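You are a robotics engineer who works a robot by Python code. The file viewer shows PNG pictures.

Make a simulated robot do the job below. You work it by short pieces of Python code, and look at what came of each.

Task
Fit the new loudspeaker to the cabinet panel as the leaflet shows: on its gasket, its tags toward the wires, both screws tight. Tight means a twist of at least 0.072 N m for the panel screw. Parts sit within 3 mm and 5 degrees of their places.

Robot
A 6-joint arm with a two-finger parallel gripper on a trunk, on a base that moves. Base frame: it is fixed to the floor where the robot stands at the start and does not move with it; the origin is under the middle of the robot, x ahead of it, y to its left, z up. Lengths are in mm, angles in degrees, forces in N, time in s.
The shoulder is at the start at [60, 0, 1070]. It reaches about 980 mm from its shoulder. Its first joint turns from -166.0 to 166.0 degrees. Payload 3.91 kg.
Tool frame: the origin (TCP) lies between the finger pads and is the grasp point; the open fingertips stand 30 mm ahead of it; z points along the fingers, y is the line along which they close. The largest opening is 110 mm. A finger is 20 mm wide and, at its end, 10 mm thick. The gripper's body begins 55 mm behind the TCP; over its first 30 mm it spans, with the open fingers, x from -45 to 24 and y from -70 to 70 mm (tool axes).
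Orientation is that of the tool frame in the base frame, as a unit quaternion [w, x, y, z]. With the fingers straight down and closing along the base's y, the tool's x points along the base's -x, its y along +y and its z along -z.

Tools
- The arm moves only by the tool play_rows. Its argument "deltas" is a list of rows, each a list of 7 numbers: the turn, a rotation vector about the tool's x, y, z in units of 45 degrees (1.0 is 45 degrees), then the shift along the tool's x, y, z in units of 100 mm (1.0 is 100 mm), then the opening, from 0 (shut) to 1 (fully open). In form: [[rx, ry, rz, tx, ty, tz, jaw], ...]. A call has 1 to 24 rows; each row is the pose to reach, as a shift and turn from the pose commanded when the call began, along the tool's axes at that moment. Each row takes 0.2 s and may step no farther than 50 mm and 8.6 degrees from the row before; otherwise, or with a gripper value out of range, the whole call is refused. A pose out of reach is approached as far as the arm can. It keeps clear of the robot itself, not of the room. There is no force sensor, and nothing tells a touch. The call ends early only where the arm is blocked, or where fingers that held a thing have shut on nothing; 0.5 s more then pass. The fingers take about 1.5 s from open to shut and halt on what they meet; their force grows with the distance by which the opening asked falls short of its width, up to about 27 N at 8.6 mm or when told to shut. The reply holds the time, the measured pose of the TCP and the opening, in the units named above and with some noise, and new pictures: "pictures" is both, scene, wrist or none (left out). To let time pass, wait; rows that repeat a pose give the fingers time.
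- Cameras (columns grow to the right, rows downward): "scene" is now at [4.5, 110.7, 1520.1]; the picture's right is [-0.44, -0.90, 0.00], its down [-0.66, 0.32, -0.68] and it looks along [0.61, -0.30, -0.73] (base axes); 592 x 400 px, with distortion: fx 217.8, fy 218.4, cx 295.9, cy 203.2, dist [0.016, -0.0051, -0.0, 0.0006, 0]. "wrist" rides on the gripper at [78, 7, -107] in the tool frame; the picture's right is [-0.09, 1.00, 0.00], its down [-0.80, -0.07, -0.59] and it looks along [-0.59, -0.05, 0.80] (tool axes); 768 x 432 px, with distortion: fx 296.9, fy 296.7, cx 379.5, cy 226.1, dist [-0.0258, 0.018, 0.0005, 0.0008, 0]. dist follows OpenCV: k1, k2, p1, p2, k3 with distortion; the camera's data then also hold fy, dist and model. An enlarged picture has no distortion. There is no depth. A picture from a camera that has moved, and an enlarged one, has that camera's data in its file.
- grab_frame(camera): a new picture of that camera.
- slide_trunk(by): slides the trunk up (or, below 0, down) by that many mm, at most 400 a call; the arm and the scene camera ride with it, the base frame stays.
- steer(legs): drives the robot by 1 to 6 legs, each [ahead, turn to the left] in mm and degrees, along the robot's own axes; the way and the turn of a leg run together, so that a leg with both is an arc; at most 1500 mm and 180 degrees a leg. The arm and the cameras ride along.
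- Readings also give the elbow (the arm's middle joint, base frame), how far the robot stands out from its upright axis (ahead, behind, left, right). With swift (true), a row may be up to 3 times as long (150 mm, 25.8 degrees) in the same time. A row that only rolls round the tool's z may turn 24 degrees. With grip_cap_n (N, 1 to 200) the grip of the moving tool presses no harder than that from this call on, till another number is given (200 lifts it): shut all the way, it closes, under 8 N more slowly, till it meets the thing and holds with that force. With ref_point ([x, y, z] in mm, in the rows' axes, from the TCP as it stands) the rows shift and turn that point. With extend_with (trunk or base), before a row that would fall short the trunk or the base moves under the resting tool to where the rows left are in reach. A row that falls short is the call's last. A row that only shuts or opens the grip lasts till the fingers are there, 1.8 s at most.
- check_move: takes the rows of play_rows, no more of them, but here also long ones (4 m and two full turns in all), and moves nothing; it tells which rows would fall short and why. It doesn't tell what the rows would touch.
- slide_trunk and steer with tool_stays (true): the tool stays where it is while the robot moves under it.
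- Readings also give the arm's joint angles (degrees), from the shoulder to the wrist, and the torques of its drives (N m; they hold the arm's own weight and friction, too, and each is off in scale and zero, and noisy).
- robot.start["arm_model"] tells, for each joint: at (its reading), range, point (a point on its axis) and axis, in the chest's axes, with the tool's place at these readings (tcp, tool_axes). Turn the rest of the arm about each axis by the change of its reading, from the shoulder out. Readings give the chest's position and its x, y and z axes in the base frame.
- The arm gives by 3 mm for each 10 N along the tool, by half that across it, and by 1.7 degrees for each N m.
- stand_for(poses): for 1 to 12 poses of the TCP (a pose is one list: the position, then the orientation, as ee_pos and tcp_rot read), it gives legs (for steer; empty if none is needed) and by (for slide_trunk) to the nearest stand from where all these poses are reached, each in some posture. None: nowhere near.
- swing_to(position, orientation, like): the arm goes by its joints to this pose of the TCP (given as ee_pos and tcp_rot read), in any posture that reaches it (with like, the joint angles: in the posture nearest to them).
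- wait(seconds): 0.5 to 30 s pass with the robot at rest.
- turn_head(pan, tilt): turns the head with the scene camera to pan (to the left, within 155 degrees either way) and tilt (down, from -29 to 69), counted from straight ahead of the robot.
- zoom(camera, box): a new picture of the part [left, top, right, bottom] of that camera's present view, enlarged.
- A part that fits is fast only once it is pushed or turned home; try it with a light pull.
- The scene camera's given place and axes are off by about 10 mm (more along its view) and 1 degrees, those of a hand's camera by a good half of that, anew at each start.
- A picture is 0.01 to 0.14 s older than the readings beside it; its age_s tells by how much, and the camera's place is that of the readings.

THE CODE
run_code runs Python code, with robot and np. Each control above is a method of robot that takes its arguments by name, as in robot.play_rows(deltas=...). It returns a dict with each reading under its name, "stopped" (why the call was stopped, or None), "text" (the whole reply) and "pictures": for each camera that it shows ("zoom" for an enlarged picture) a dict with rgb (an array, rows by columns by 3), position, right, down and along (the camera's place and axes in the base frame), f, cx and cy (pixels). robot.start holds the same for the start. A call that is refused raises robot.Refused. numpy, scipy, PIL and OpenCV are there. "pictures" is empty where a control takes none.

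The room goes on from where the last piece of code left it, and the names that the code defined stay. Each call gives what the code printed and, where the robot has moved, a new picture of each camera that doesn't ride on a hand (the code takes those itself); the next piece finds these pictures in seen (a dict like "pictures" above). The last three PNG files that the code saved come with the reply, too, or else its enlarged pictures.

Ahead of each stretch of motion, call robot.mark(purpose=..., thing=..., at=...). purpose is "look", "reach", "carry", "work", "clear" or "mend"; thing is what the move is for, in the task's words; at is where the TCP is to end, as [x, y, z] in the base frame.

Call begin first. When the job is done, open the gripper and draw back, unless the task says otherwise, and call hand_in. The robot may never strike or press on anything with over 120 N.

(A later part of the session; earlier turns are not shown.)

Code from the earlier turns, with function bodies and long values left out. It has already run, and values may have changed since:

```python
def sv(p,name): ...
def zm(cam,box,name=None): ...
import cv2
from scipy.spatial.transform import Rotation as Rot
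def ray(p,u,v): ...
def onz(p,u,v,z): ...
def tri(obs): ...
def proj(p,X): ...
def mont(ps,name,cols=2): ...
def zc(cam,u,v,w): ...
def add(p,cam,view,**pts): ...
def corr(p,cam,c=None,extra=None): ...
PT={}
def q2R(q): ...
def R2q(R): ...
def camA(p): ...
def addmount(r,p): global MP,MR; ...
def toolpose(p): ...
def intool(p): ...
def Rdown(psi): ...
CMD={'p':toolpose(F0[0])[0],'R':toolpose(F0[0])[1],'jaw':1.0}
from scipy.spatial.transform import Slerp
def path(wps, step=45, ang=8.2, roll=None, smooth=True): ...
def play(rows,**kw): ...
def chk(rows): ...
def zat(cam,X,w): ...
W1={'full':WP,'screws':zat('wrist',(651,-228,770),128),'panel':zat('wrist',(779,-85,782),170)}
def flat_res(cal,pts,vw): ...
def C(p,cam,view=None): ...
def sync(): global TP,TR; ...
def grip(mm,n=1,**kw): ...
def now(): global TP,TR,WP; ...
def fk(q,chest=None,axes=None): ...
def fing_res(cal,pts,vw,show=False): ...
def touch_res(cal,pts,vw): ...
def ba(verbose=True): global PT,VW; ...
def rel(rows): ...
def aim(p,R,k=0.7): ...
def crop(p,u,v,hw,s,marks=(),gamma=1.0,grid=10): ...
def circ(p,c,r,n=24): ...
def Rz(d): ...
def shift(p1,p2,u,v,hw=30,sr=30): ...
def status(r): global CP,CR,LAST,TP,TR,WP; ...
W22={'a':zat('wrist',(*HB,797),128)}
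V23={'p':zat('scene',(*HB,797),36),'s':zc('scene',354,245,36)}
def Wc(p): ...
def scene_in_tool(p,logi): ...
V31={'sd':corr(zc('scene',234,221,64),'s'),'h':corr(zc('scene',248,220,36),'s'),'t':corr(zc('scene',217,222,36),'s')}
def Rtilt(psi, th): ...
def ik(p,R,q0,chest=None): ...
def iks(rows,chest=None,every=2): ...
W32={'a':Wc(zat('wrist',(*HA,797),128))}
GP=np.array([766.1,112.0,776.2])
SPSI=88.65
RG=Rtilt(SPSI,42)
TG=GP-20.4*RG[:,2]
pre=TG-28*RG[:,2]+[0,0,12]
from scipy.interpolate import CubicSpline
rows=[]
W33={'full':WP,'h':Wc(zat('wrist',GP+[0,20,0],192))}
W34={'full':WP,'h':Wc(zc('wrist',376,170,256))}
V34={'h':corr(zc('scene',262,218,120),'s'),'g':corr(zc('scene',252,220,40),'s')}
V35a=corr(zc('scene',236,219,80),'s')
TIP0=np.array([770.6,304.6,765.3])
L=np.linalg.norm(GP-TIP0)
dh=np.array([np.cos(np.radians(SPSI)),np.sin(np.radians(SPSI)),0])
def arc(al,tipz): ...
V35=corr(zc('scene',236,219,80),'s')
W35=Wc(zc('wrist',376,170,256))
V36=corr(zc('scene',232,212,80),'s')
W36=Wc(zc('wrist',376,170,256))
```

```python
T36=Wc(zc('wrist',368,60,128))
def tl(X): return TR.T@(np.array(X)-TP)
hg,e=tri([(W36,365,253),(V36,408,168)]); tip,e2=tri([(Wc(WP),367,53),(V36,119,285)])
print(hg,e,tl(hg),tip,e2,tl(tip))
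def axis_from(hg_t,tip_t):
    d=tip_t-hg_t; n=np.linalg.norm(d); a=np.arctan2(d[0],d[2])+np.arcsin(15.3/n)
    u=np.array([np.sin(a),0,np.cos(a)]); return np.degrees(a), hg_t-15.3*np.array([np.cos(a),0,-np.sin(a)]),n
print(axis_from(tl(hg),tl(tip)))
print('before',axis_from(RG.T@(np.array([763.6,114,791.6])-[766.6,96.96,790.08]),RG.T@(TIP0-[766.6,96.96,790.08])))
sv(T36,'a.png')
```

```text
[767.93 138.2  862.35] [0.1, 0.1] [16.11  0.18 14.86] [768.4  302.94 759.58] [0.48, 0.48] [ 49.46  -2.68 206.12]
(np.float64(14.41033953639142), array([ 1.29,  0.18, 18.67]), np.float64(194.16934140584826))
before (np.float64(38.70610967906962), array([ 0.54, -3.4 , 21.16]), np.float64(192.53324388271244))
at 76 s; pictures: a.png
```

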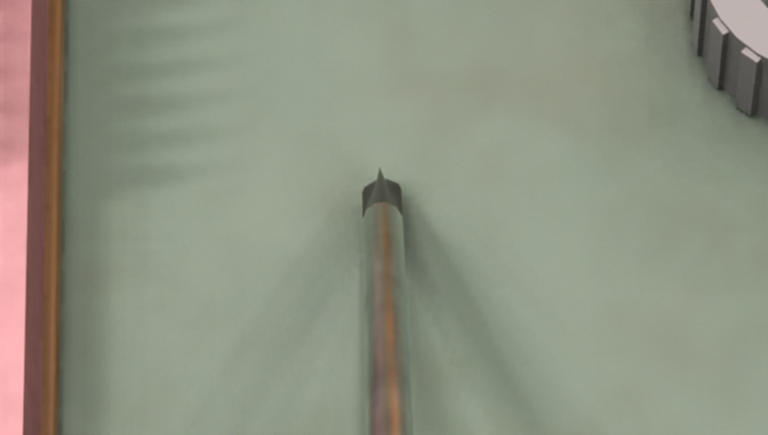

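```python
play([(arc(al,761)+[0,-1,0],RG,0) for al in(28,31,34.5,38,40.5,41.6)])
V37=corr(zc('scene',228,208,80),'s'); W37=Wc(zc('wrist',376,170,256)); T37=Wc(zc('wrist',372,110,128))
mont([V37,WP,W37,T37],'a.png')
```

```text
t 76.9 stop stopped in row 5: the held thing left the tool; the commanded pose is now the measured one TP [766.83 137.07 894.  ] ee [-0.93  0.53  0.3 ] cam [ 0.33 -0.73 -0.84] err [ 0.68 21.01 33.76] rot err [ 0.04 -0.03  0.06] grip 21.6
   q [-58.7, 39.6, 0.0, 116.4, 91.1, 42.5, 33.1] tau [1.08, -14.01, 0.66, -6.77, 0.22, 0.69, 0.08] chest [284.0, -166.9, 1070.2]
t: 76.9
ee_pos: [765.9, 137.6, 894.3]
tcp_rot: [-0.284, 0.654, 0.638, 0.292]
grip_width: 21.6
joint angles: [-58.7, 39.6, 0.0, 116.4, 91.1, 42.5, 33.1]
joint torques: [1.08, -14.01, 0.66, -6.77, 0.22, 0.69, 0.08]
elbow: [590.6, -89.7, 1354.9]
joints allow a turn about the tool's z of: [140.0, -200.0]
trunk travel left (down, up): [-495.0, 115.0]
robot x, y, heading: [287.0, -167.4, -35.3]
stands out: [369.0, 260.0, 562.0, 263.0]
chest position: [284.0, -166.9, 1070.2]
chest axes: [[0.817, -0.5766, 0.0002], [0.5766, 0.817, 0.0001], [-0.0002, 0.0, 1.0]]
head pan, tilt: [31.9, 58.0]
stopped in row 5: the held thing left the tool; the commanded pose is now the measured one
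Traceback (most recent call last):
  File "code59", line 2, in <module>
    play([(arc(al,761)+[0,-1,0],RG,0) for al in(28,31,34.5,38,40.5,41.6)])
    ~~~~^^^^^^^^^^^^^^^^^^^^^^^^^^^^^^^^^^^^^^^^^^^^^^^^^^^^^^^^^^^^^^^^^^
  File "code12", line 48, in play
    status(r); print(r['text']); CMD.update(p=TP.copy(),R=TR.copy(),jaw=ch[-1][2]); raise RuntimeError('stopped')
                                                                                    ^^^^^^^^^^^^^^^^^^^^^^^^^^^^^
RuntimeError: stopped
at 78 s; pictures: scene
```

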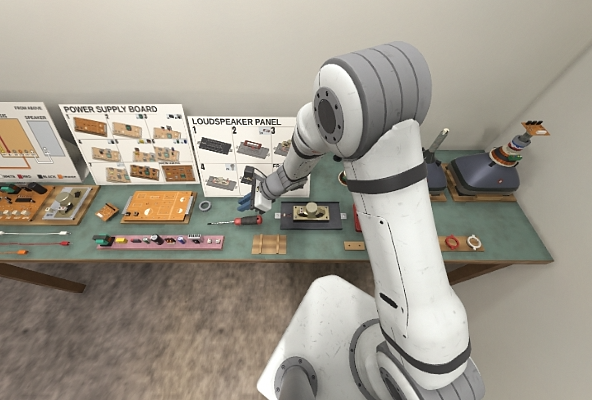

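```python
now()
V38={'w':corr(zc('scene',236,219,120),'s'),'sd':corr(zc('scene',234,221,64),'s')}
W38={'f':WP,'sd':corr(zat('wrist',(760,170,772),256),'w')}
mont(list(V38.values())+list(W38.values()),'a.png')
```

```text
now [767.21 136.3  893.35] err [ 0.38 -0.77 -0.64] [-0.05  0.06  0.11]
at 78 s; pictures: a.png
```

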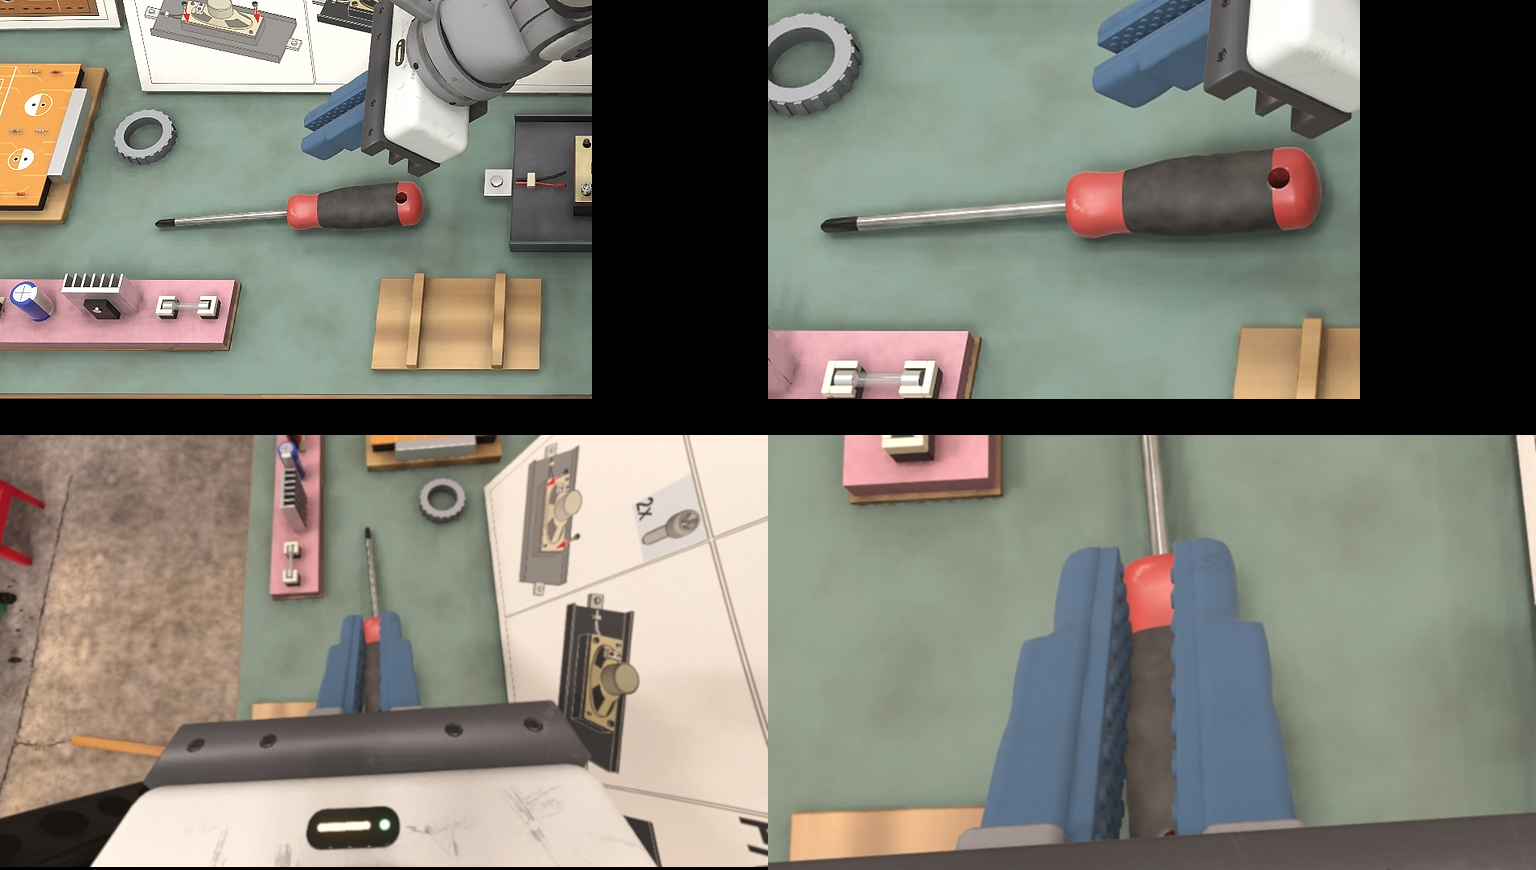

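```python
s=V38['sd']; tipn=onz(s,53,227,765.3); gp=onz(s,517,190,776.4); print(tipn,gp,onz(s,511,177,791.6),onz(V31['sd'],514,187.5,776.4),onz(V31['sd'],52,212,765.3))
d=tipn-gp; SPSI=np.degrees(np.arctan2(d[1],d[0])); print(SPSI)
GP=gp+[0,0.5,0]; RG=Rtilt(SPSI,42); TG=GP-20.3*RG[:,2]-[0.7,0.3,0]
robot.mark(purpose='mend',thing='screwdriver',at=list(map(float,TG.round())))
rows=path([(TG+[0,2,55],RG,50),(TG+[0,-6,22],RG,50),(TG,RG,48)],step=18)
rows=[(p,R,max(j,48/110)) for p,R,j in rows]
play(rows,grip_cap_n=200)
W39={'full':WP,'h':Wc(zc('wrist',376,170,256))}
V39={'g':corr(zc('scene',252,220,40),'s')}
mont(list(W39.values())+list(V39.values()),'a.png')
```

```text
[763.11 303.05 765.3 ] [764.66 112.31 776.4 ] [762.64 112.55 791.6 ] [766.   113.65 776.4 ] [770.13 304.49 765.3 ]
90.46662966726345
t 80.2 stop None TP [763.54  96.77 789.19] ee [-1.04 -0.17  0.11] cam [0.49 0.01 0.06] err [-0.54 -0.66 -0.79] rot err [ 0.05 -0.06 -0.23] grip 48.6
   q [-54.0, 53.0, 0.0, 115.2, 97.7, 45.4, 15.7] tau [1.37, -14.83, 0.4, -4.33, 0.17, 0.9, 0.09] chest [284.4, -166.9, 1070.2]
at 80 s; pictures: scene, a.png
```

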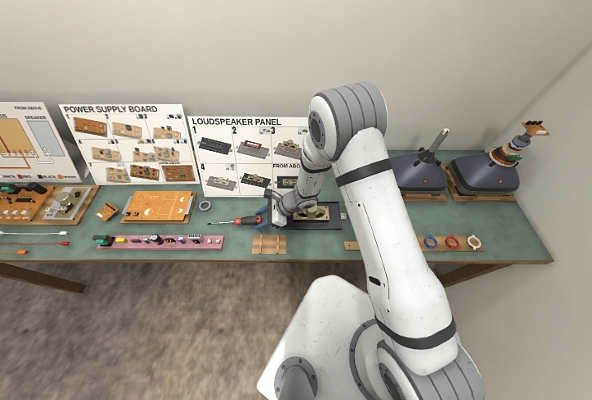

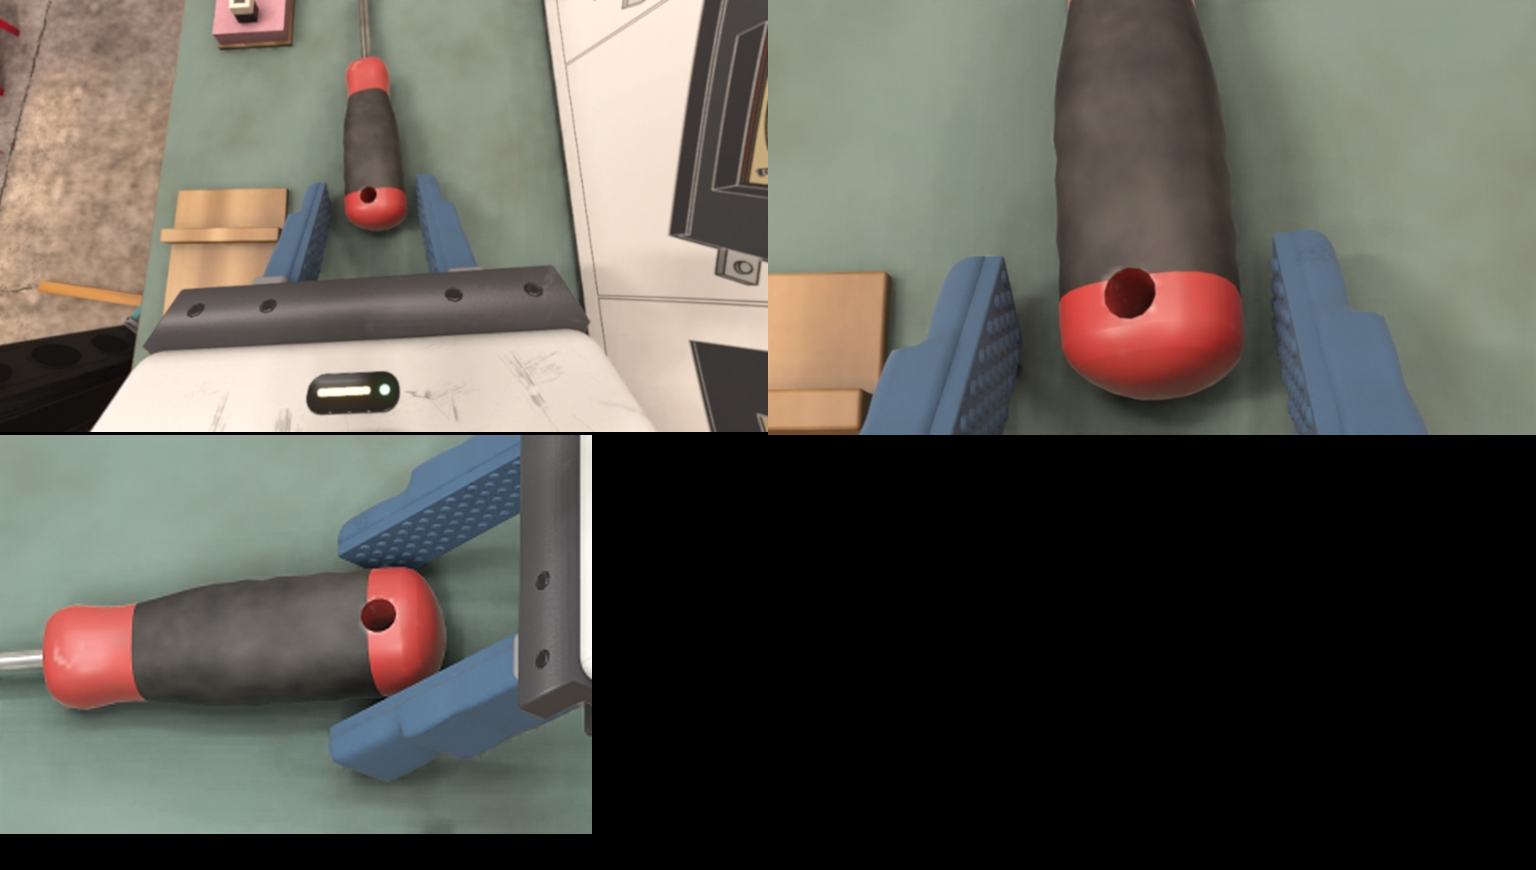

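```python
grip(0)
robot.mark(purpose='carry',thing='screwdriver',at=[762,-26,1008])
play([(CMD['p']+[0,0,dz],RG,0) for dz in (6,18,30)])
W40={'full':Wc(WP),'h':Wc(zc('wrist',376,170,256)),'s':Wc(zc('wrist',366,36,128))}
V40={'g':corr(zc('scene',236,216,80),'s')}
mont(list(W40.values())+list(V40.values()),'a.png')
def rect(p,c,half=6,n=360):
    xs=np.linspace(half,-half,n); X,Y=np.meshgrid(xs,xs,indexing='ij')
    P=np.stack([X+c[0],Y+c[1],np.full_like(X,c[2])],-1)-p['position']; z=P@p['along']
    return cv2.remap(p['rgb'],(p['f']*(P@p['right'])/z+p['cx']).astype('f'),(p['f']*(P@p['down'])/z+p['cy']).astype('f'),cv2.INTER_CUBIC)
a=W32['a'];b=corr(W22['a'],'w');c=corr(W1['screws'],'w')
ims=[rect(a,onz(a,381,226,797.7)),rect(b,onz(b,385,221,797.7)),rect(c,onz(c,298.5,139,774.8)),rect(c,onz(c,474,351,774.8))]
for im,an in zip(ims,(-22,-18.7,-3.2,-3.2)):
    for k in range(4):
        t=np.radians(an+90*k); cv2.line(im,(int(180-100*np.sin(t)),int(180-100*np.cos(t))),(int(180-170*np.sin(t)),int(180-170*np.cos(t))),(255,0,0),1)
mont(ims,'b.png',4)
```

```text
t 81.2 stop None TP [763.81  97.47 789.99] ee [-0.01  1.13 -0.19] cam [-1.11 -0.1  -0.03] err [-0.28  0.04  0.01] rot err [ 0.07 -0.    0.11] grip 30.7
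   q [-53.9, 52.9, 0.0, 115.0, 97.0, 45.4, 16.2] tau [1.23, -14.92, 0.57, -4.44, 0.02, 0.68, 0.22] chest [284.3, -167.0, 1070.2]
t 82.2 stop None TP [763.79  96.47 818.79] ee [-0.09  0.23 -0.29] cam [-0.08 -0.46  0.1 ] err [-0.29 -0.96 -1.2 ] rot err [-0.08 -0.02  0.14] grip 30.7
   q [-54.0, 48.8, 0.0, 116.6, 94.5, 45.0, 19.8] tau [1.31, -14.99, 0.54, -4.85, 0.23, 1.16, 0.12] chest [284.4, -166.9, 1070.2]
at 82 s; pictures: scene, a.png, b.png
```

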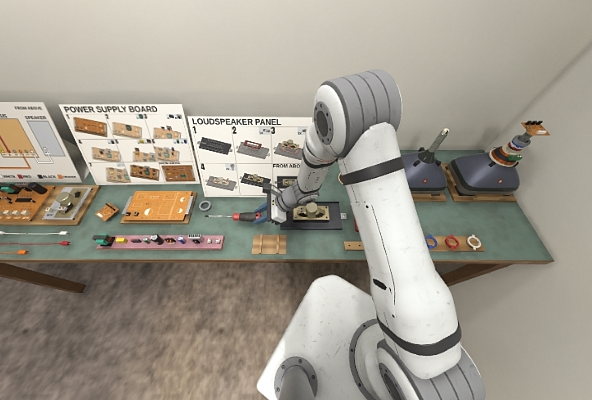

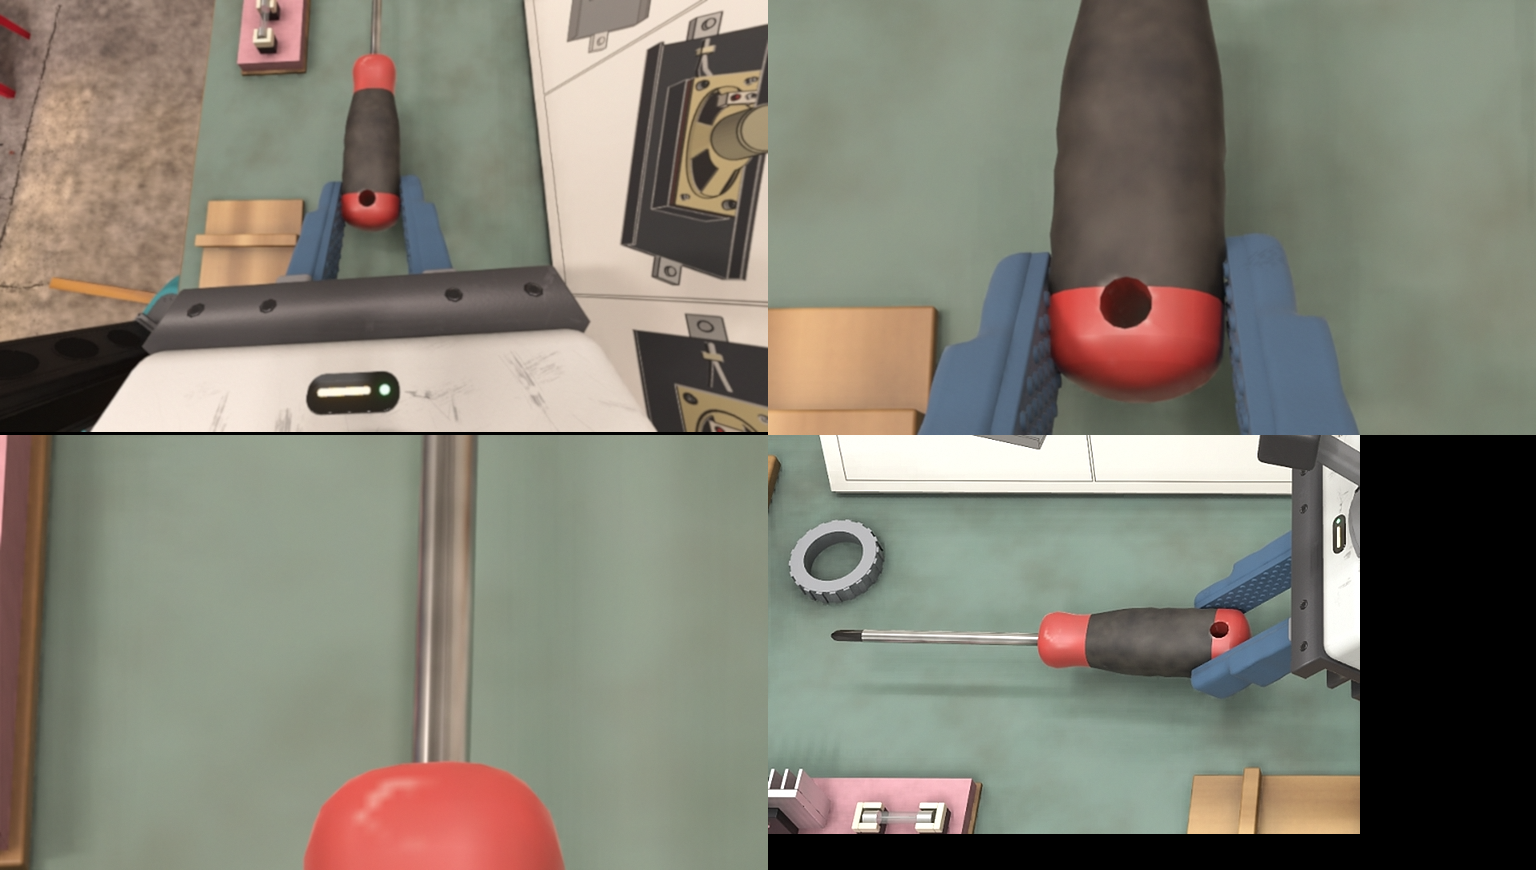

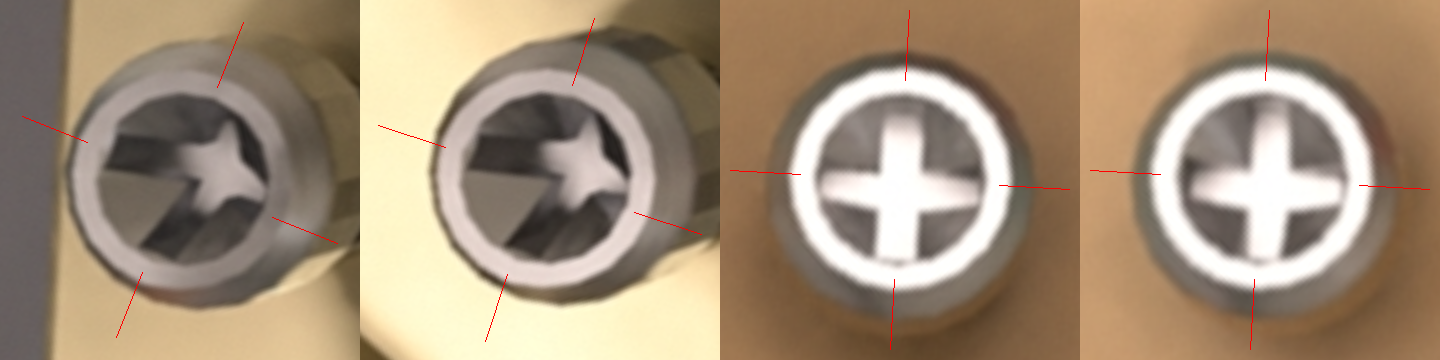

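```python
def plane(p,a,b):
    o,d1=ray(p,*a);_,d2=ray(p,*b); n=np.cross(d1,d2); return o,n/np.linalg.norm(n)
def hit(p,uv,pl):
    o,d=ray(p,*uv); return o+d*((pl[0]-o)@pl[1])/(d@pl[1])
o,d1=ray(W40['s'],449.5,5);_,d2=ray(W40['h'],369,300); n=np.cross(d1,d2); pl=(o,n/np.linalg.norm(n))
pl2=plane(W40['s'],(449.5,5),(441.5,320))
for P in(pl,pl2):
    t=hit(V40['g'],(63,200),P); nk=hit(V40['g'],(270,204.5),P); print(t,tl(t),tl(nk))
hg,e=tri([(W40['h'],358,302),(V40['g'],451.5,194.5)]); print(tl(hg),e)
t=tl(hit(V40['g'],(63,200),pl)); print(axis_from(tl(hg),t))
print(tl(hit(V40['g'],(395,206.5),pl)))
```

```text
[777.16 302.74 801.8 ] [125.54  15.55 164.36] [58.14  6.64 89.15]
[776.96 302.59 802.15] [125.69  15.35 164.02] [57.98  6.8  89.4 ]
[ 8.79 -1.74 11.7 ] [0.03, 0.03]
(np.float64(41.95294596340135), array([-2.58, -1.74, 21.93]), np.float64(192.9608385199569))
[17.9   1.32 43.32]
at 82 s; pictures: none, as the robot has not moved
```

```python
TT=t.copy(); GG=np.array([-1.5,-1.1,23.0])
def sframe(TT,GG):
    u=(TT-GG)/np.linalg.norm(TT-GG); e=np.array([1.,0,0]); e=np.cross([0,1,0],u); e/=np.linalg.norm(e); return np.array([e,np.cross(u,e),u]).T
def sdpose(tip,psi):
    R=Rdown(psi)@sframe(TT,GG).T; return np.array(tip)-R@TT,R
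SA=np.array([761.8,-26.4,797.6]); SB=np.array([797.4,-142.6,797.6])
p1,R1=sdpose(SA+[0,0,12],248)
rv=Rot.from_matrix(R1@CMD['R'].T).as_rotvec(); print(np.degrees(rv),np.degrees(np.linalg.norm(rv)),p1)
N=24; rows=[]
w=np.array([.3,.7]+[1]*18+[.7,.3,0,0]); f=np.cumsum(w)/w.sum()
cs=CubicSpline([0,6,14,21,24],[CMD['p'],(760,85,930),(752,20,1035),p1+[-3,3,22],p1],bc_type=((1,[0,0,10]),(1,[0,0,-2])))
for i in range(N):
    R=Rot.from_rotvec(rv*f[i]).as_matrix()@CMD['R']; p=cs(i+1); rows.append((p,R,0))
    if i%2: print('tip',p+R@TT)
iks(rows,every=3); chk(rows)
```

```text
[ -27.36 -116.01  117.92] 167.66776109148617 [ 753.3   -40.75 1016.33]
tip [758.   302.58 827.4 ]
tip [720.2  292.46 852.55]
tip [687.66 270.93 873.3 ]
tip [663.37 238.61 883.86]
tip [649.31 197.83 885.23]
tip [646.53 151.63 880.21]
tip [655.12 103.25 871.6 ]
tip [674.31  56.31 861.65]
tip [702.83  15.62 850.79]
tip [738.78 -14.05 838.56]
tip [760.06 -25.61 822.86]
tip [761.8 -26.4 809.6]
0 [763.92  97.17 832.33] [-54.  47.   0. 117.  93.  45.  20.]
3 [761.97  92.48 888.33] [-55.  38.   0. 119.  82.  41.  11.]
6 [758.98  79.67 948.89] [-55.  29.   0. 120.  70.  39.   0.]
9 [755.92  58.02 995.25] [-54.  21.   0. 122.  61.  38. -15.]
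12 [ 752.95   30.16 1027.26] [-52.  15.   0. 124.  57.  36. -36.]
15 [ 750.26   -0.66 1046.05] [-48.  10.   0. 128.  58.  35. -64.]
18 [ 749.15  -27.23 1048.55] [-44.   8.   0. 131.  66.  35. -99.]
21 [ 751.56  -39.96 1029.59] [ -42.   10.    0.  134.   76.   35. -129.]
23 [ 753.3   -40.75 1016.33] [ -41.   12.    0.  134.   79.   35. -133.]
every row is in reach
at 82 s; pictures: scene
```

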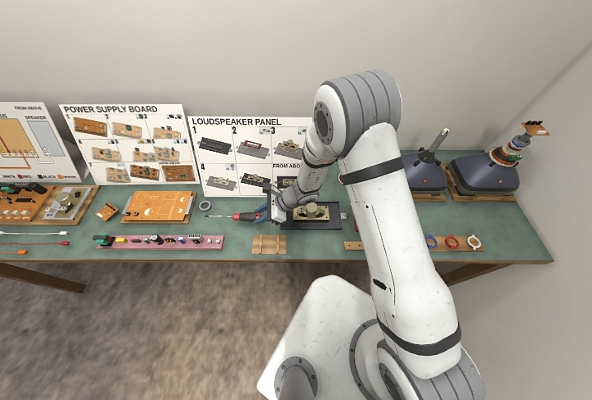

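```python
play(rows)
W41={'full':Wc(WP),'h':Wc(zc('wrist',376,170,256)),'s':Wc(zc('wrist',366,36,128))}
V41={'g':corr(zat('scene',SA+[0,0,90],70),'s'),'t':corr(zat('scene',SA+[0,0,10],30),'s')}
print(shift(W40['s'],W41['s'],440,330,60),shift(W40['h'],W41['h'],358,302,40))
print(TP+TR@TT,proj(V41['t'],TP+TR@TT),proj(V41['t'],SA))
mont([W41['full'],W41['s']]+list(V41.values()),'a.png')
```

```text
t 87.4 stop None TP [ 754.01  -40.96 1016.73] ee [ 0.19  0.06 -0.73] cam [-0.27 -0.06  0.95] err [ 0.7  -0.21  0.4 ] rot err [-0.06  0.16 -0.05] grip 31.1
   q [-41.5, 11.9, 0.0, 133.9, 78.9, 34.6, -131.8] tau [0.92, -9.0, 0.84, -8.43, 0.22, 0.46, 0.19] chest [284.5, -166.9, 1070.2]
[22.06 11.29  0.23] [-9.68 -4.91  0.47]
[761.95 -26.83 809.96] [293.58 193.39] [291.35 219.9 ]
at 87 s; pictures: scene, a.png
```

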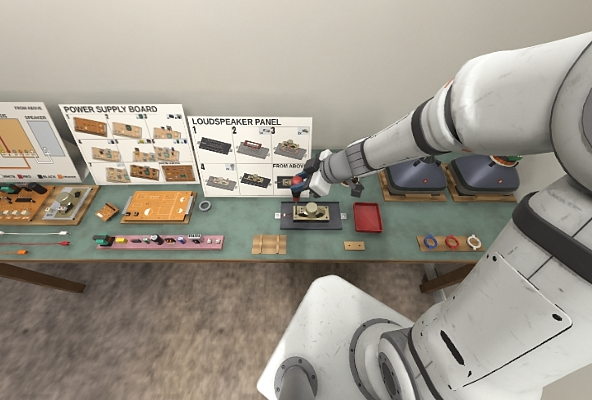

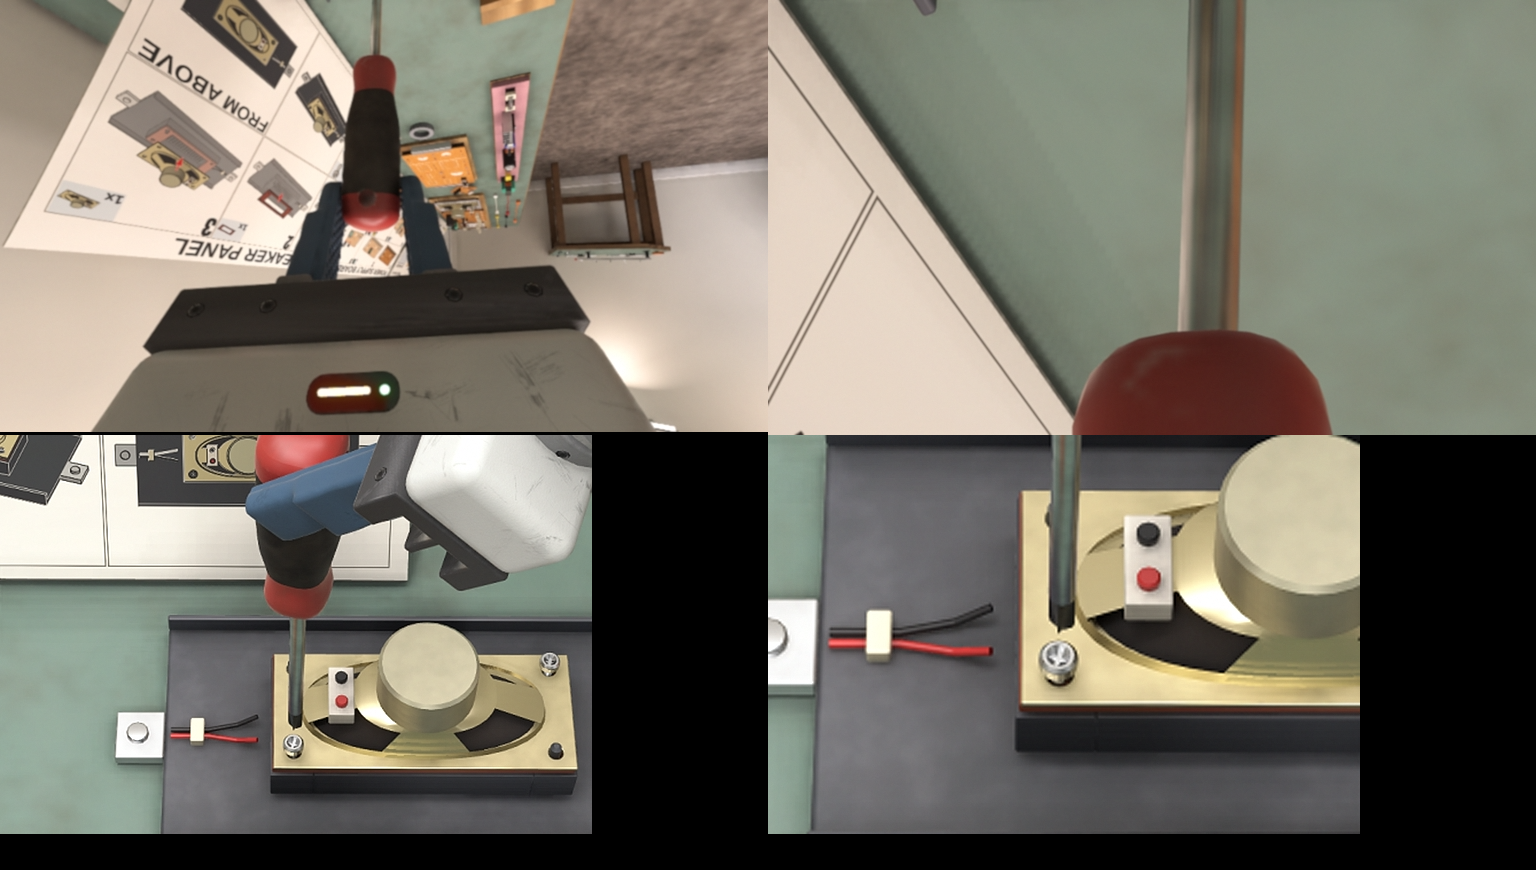

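```python
pl=plane(W41['s'],(450,5),(441,320)); s=V41['t']
t=hit(s,(293,191),pl); h=onz(s,290,222,797.6); print(t,tl(t),h,t-h)
print(tri([(s,290,222),(W32['a'],381,226)]),tri([(corr(V23['p'],'s'),296,200),(corr(W22['a'],'w'),385,221)]))
mont([crop(s,292,205,45,8,circ(s,h,3.6)+[proj(s,t)]+circ(s,t+[0,0,15.3],3,8),.6),crop(V31['t'],170,205,45,8,[],.6)],'a.png')
```

```text
[762.04 -26.68 811.02] [124.7   15.43 163.69] [761.32 -26.05 797.6 ] [ 0.72 -0.63 13.42]
(array([761.74, -26.  , 796.97]), [0.1, 0.1]) (array([ 797.81, -142.38,  797.13]), [0.01, 0.01])
at 87 s; pictures: a.png
```

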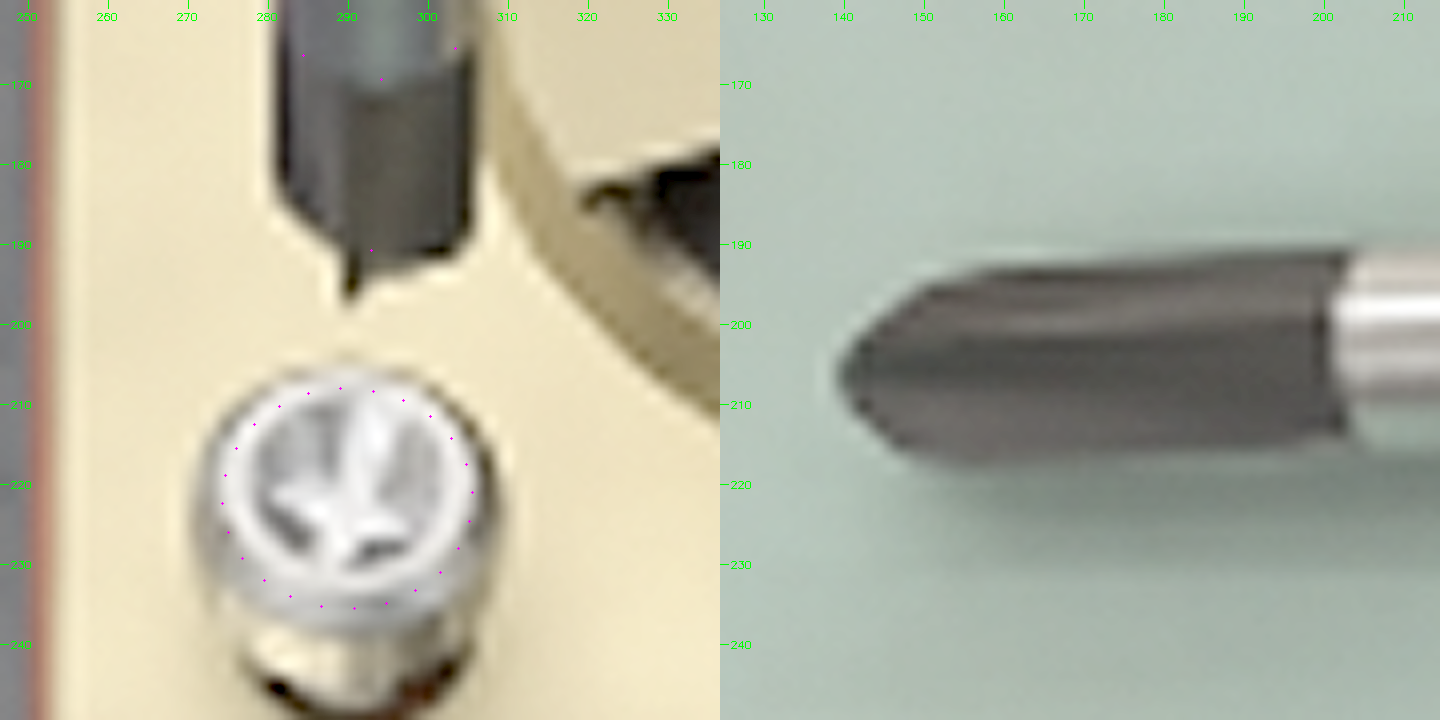

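```python
SA=np.array([761.9,-26.1,797.6]); SB=np.array([797.7,-142.5,797.6])
robot.mark(purpose='work',thing='panel screw',at=[762,-26,1008])
p0=CMD['p']+[0,0.4,0]
play([(p0+[0,0,-dz],CMD['R'],0) for dz in (3,7,10.5,13.5,16,17.8)])
W42={'full':Wc(WP),'s':Wc(zc('wrist',366,36,128))}
V42={'t':corr(zat('scene',SA+[0,0,10],30),'s')}
print(TP+TR@TT)
mont([crop(V42['t'],292,205,45,8,[],.6),W42['s']],'a.png')
```

```text
t 88.8 stop None TP [ 753.93  -40.97 1000.1 ] ee [-0.13  0.37 -0.7 ] cam [-0.53  0.12  0.97] err [ 0.63 -0.61  1.57] rot err [ 0.06  0.04 -0.1 ] grip 31.1
   q [-41.4, 14.3, 0.0, 134.5, 83.4, 34.2, -137.3] tau [1.78, -6.55, 0.24, -5.54, 0.03, 0.05, 0.09] chest [283.8, -167.0, 1070.4]
[762.29 -26.4  793.38]
at 89 s; pictures: scene, a.png
```

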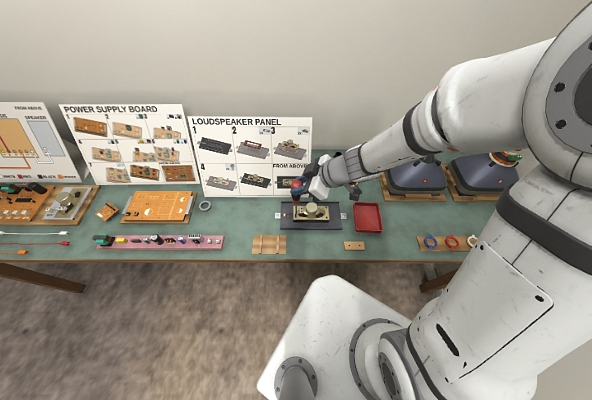

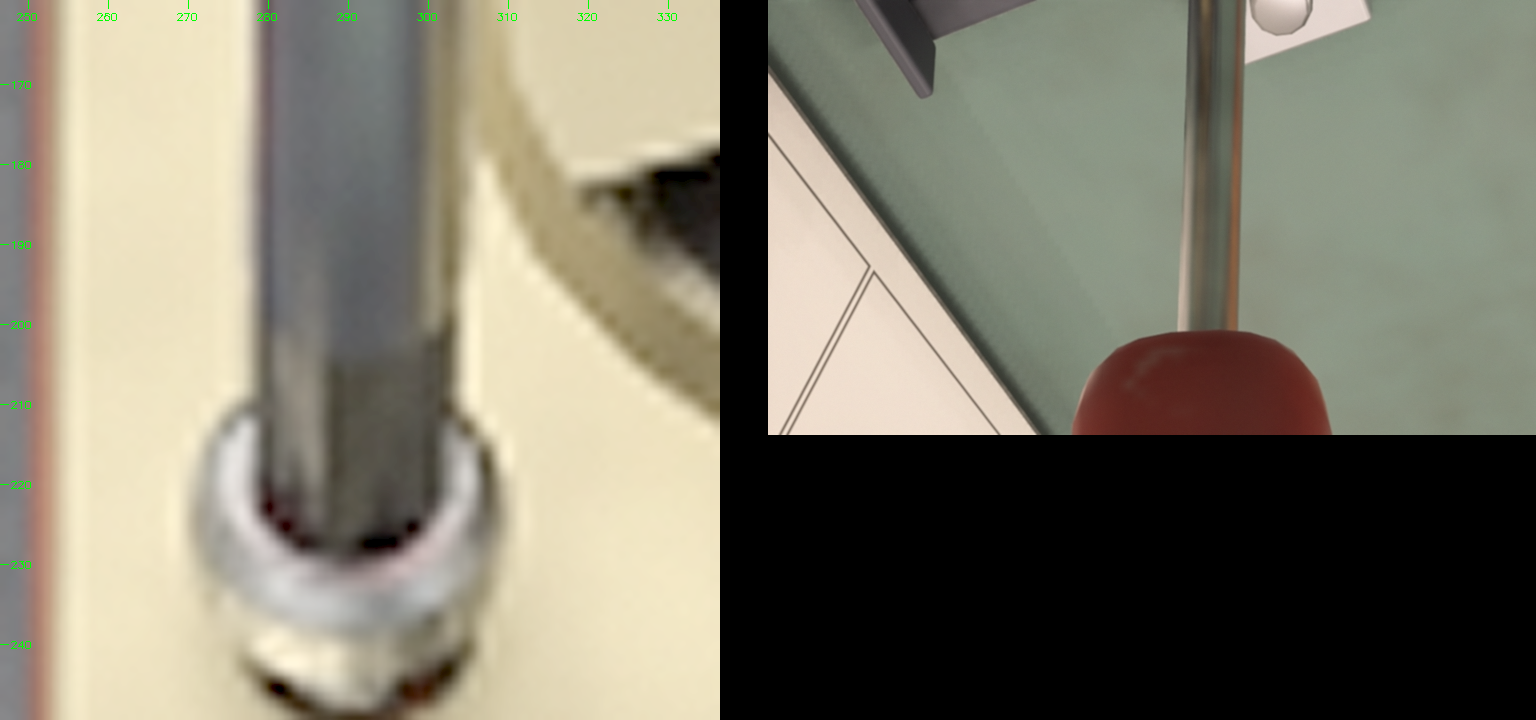

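```python
PV=np.array([-0.3,-0.9,24.5]); PW=CMD['p']+CMD['R']@PV; R0=CMD['R'].copy(); print(PW)
Ry=lambda d:Rot.from_euler('y',d,degrees=True).as_matrix()
rows=[]
for d in (3,8,14,19,22):
    R=R0@Ry(d); rows.append((PW-R@PV,R,0))
play(rows)
W43={'full':Wc(WP),'h':Wc(zc('wrist',376,170,256)),'t':Wc(zat('wrist',SA,128))}
V43={'g':corr(zat('scene',PW,70),'s'),'t':corr(zat('scene',SA+[0,0,10],30),'s')}
print(tl(SA-[0,0,3.5]))
mont(list(W43.values())+[V43['g'],crop(V43['t'],292,205,45,4,[],.6)],'a.png')
```

```text
[761.81 -25.89 980.66]
t 90.1 stop None TP [ 757.46  -32.2  1003.36] ee [-0.46  1.1   0.34] cam [ 0.44  0.17 -1.42] err [ 1.57  0.61 -0.05] rot err [-0.06  0.24 -0.11] grip 31.0
   q [-51.3, 13.0, 0.0, 126.0, 27.9, 27.7, -76.1] tau [1.92, -8.98, 0.4, -9.32, -0.09, -0.45, 0.1] chest [284.3, -166.8, 1070.2]
[ 63.78  15.73 198.83]
at 90 s; pictures: scene, a.png
```

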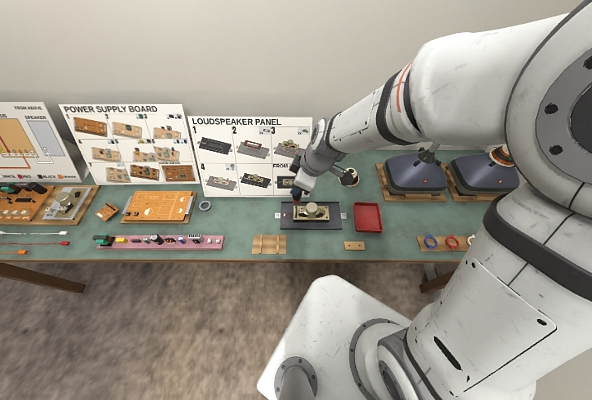

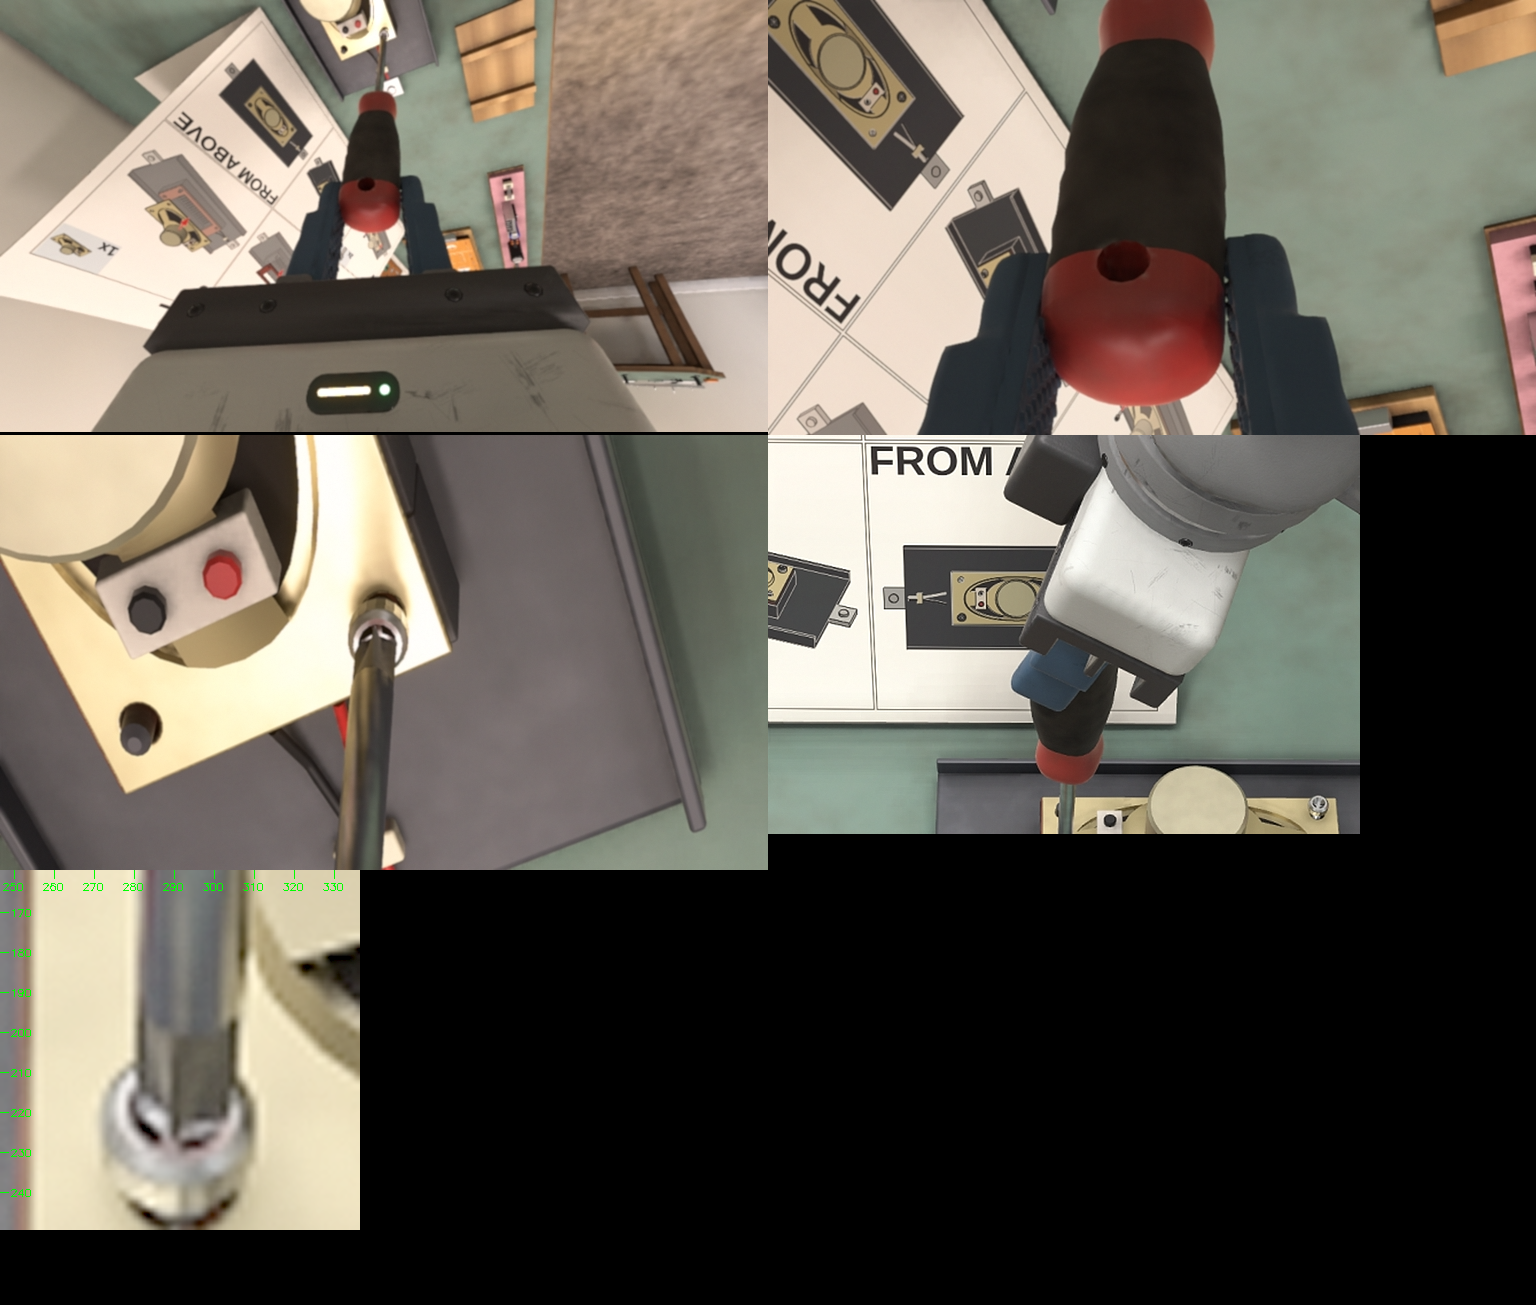

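```python
tipw=SA-[0,0,0.7]
def hang_from(p,uv,tipw):
    o,d=ray(p,*uv); b=(o-tipw)@d; c=(o-tipw)@(o-tipw)-192.6**2; return o+d*(-b-np.sqrt(b*b-c))
hg=hang_from(W43['h'],(356,262),tipw); print(tl(tipw),tl(hg),axis_from(tl(hg),tl(tipw)))
mont([crop(W43['t'],378,200,60,6,[],.7),crop(V43['t'],292,205,45,8,[],.7)],'a.png')
```

```text
[ 62.84  15.49 196.2 ] [17.49 -1.02  9.75] (np.float64(18.224684759794975), array([ 2.96, -1.02, 14.53]), np.float64(192.59999999999985))
at 90 s; pictures: a.png
```

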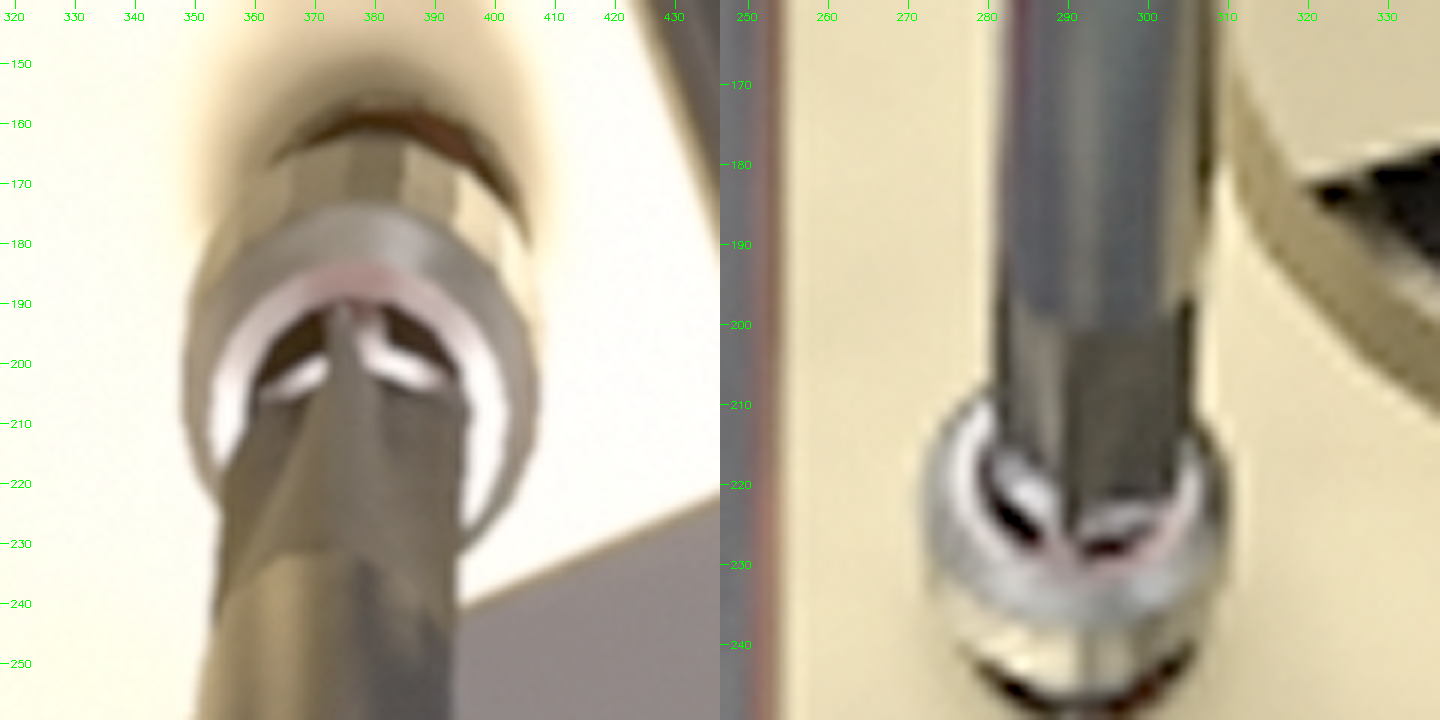

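```python
TT0=tl(SA-[0,0,2.2]); TT1=np.array([0,0,206.]); R0=CMD['R'].copy(); R1=Rdown(249); sl=Slerp([0,1],Rot.from_matrix([R0,R1])); print(TT0)
SEAT=np.array([761.3,-26.1,793.5])
def pv(f,press=2.5):
    c=np.array([6,0,30.]); a=TT0-c;b=TT1-c; d=(1-f)*a+f*b; d*=((1-f)*np.linalg.norm(a)+f*np.linalg.norm(b))/np.linalg.norm(d)
    R=sl(f).as_matrix(); return SEAT-[0,0,press]-R@(c+d),R,0
print(pv(0)[0],CMD['p'])
play([pv(0,1),pv(0),pv(.1),pv(.25),pv(.4),pv(.5)],grip_cap_n=16)
W44={'full':Wc(WP),'h':Wc(zc('wrist',376,170,256)),'t':Wc(zat('wrist',SA,128))}
V44={'t':corr(zat('scene',SA+[0,0,10],30),'s')}
print(tl(SA-[0,0,4]))
mont(list(W44.values())+[crop(V44['t'],292,205,45,4,[],.6)],'a.png')
```

```text
[ 63.34  15.62 197.61]
[756.   -32.44 998.94] [ 755.89  -32.81 1003.42]
t 91.8 stop None TP [ 759.69  -29.67 1001.98] ee [-0.99  0.67  0.12] cam [ 0.29 -0.13 -0.33] err [ 0.94 -0.53  3.51] rot err [-0.03 -0.73 -0.18] grip 31.3
   q [-54.7, 15.7, 0.0, 120.6, 9.7, 35.0, -56.8] tau [0.96, -6.93, 0.42, -6.77, -0.11, 0.13, 0.09] chest [283.8, -167.1, 1070.2]
[ 32.75  11.02 205.53]
at 92 s; pictures: scene, a.png
```

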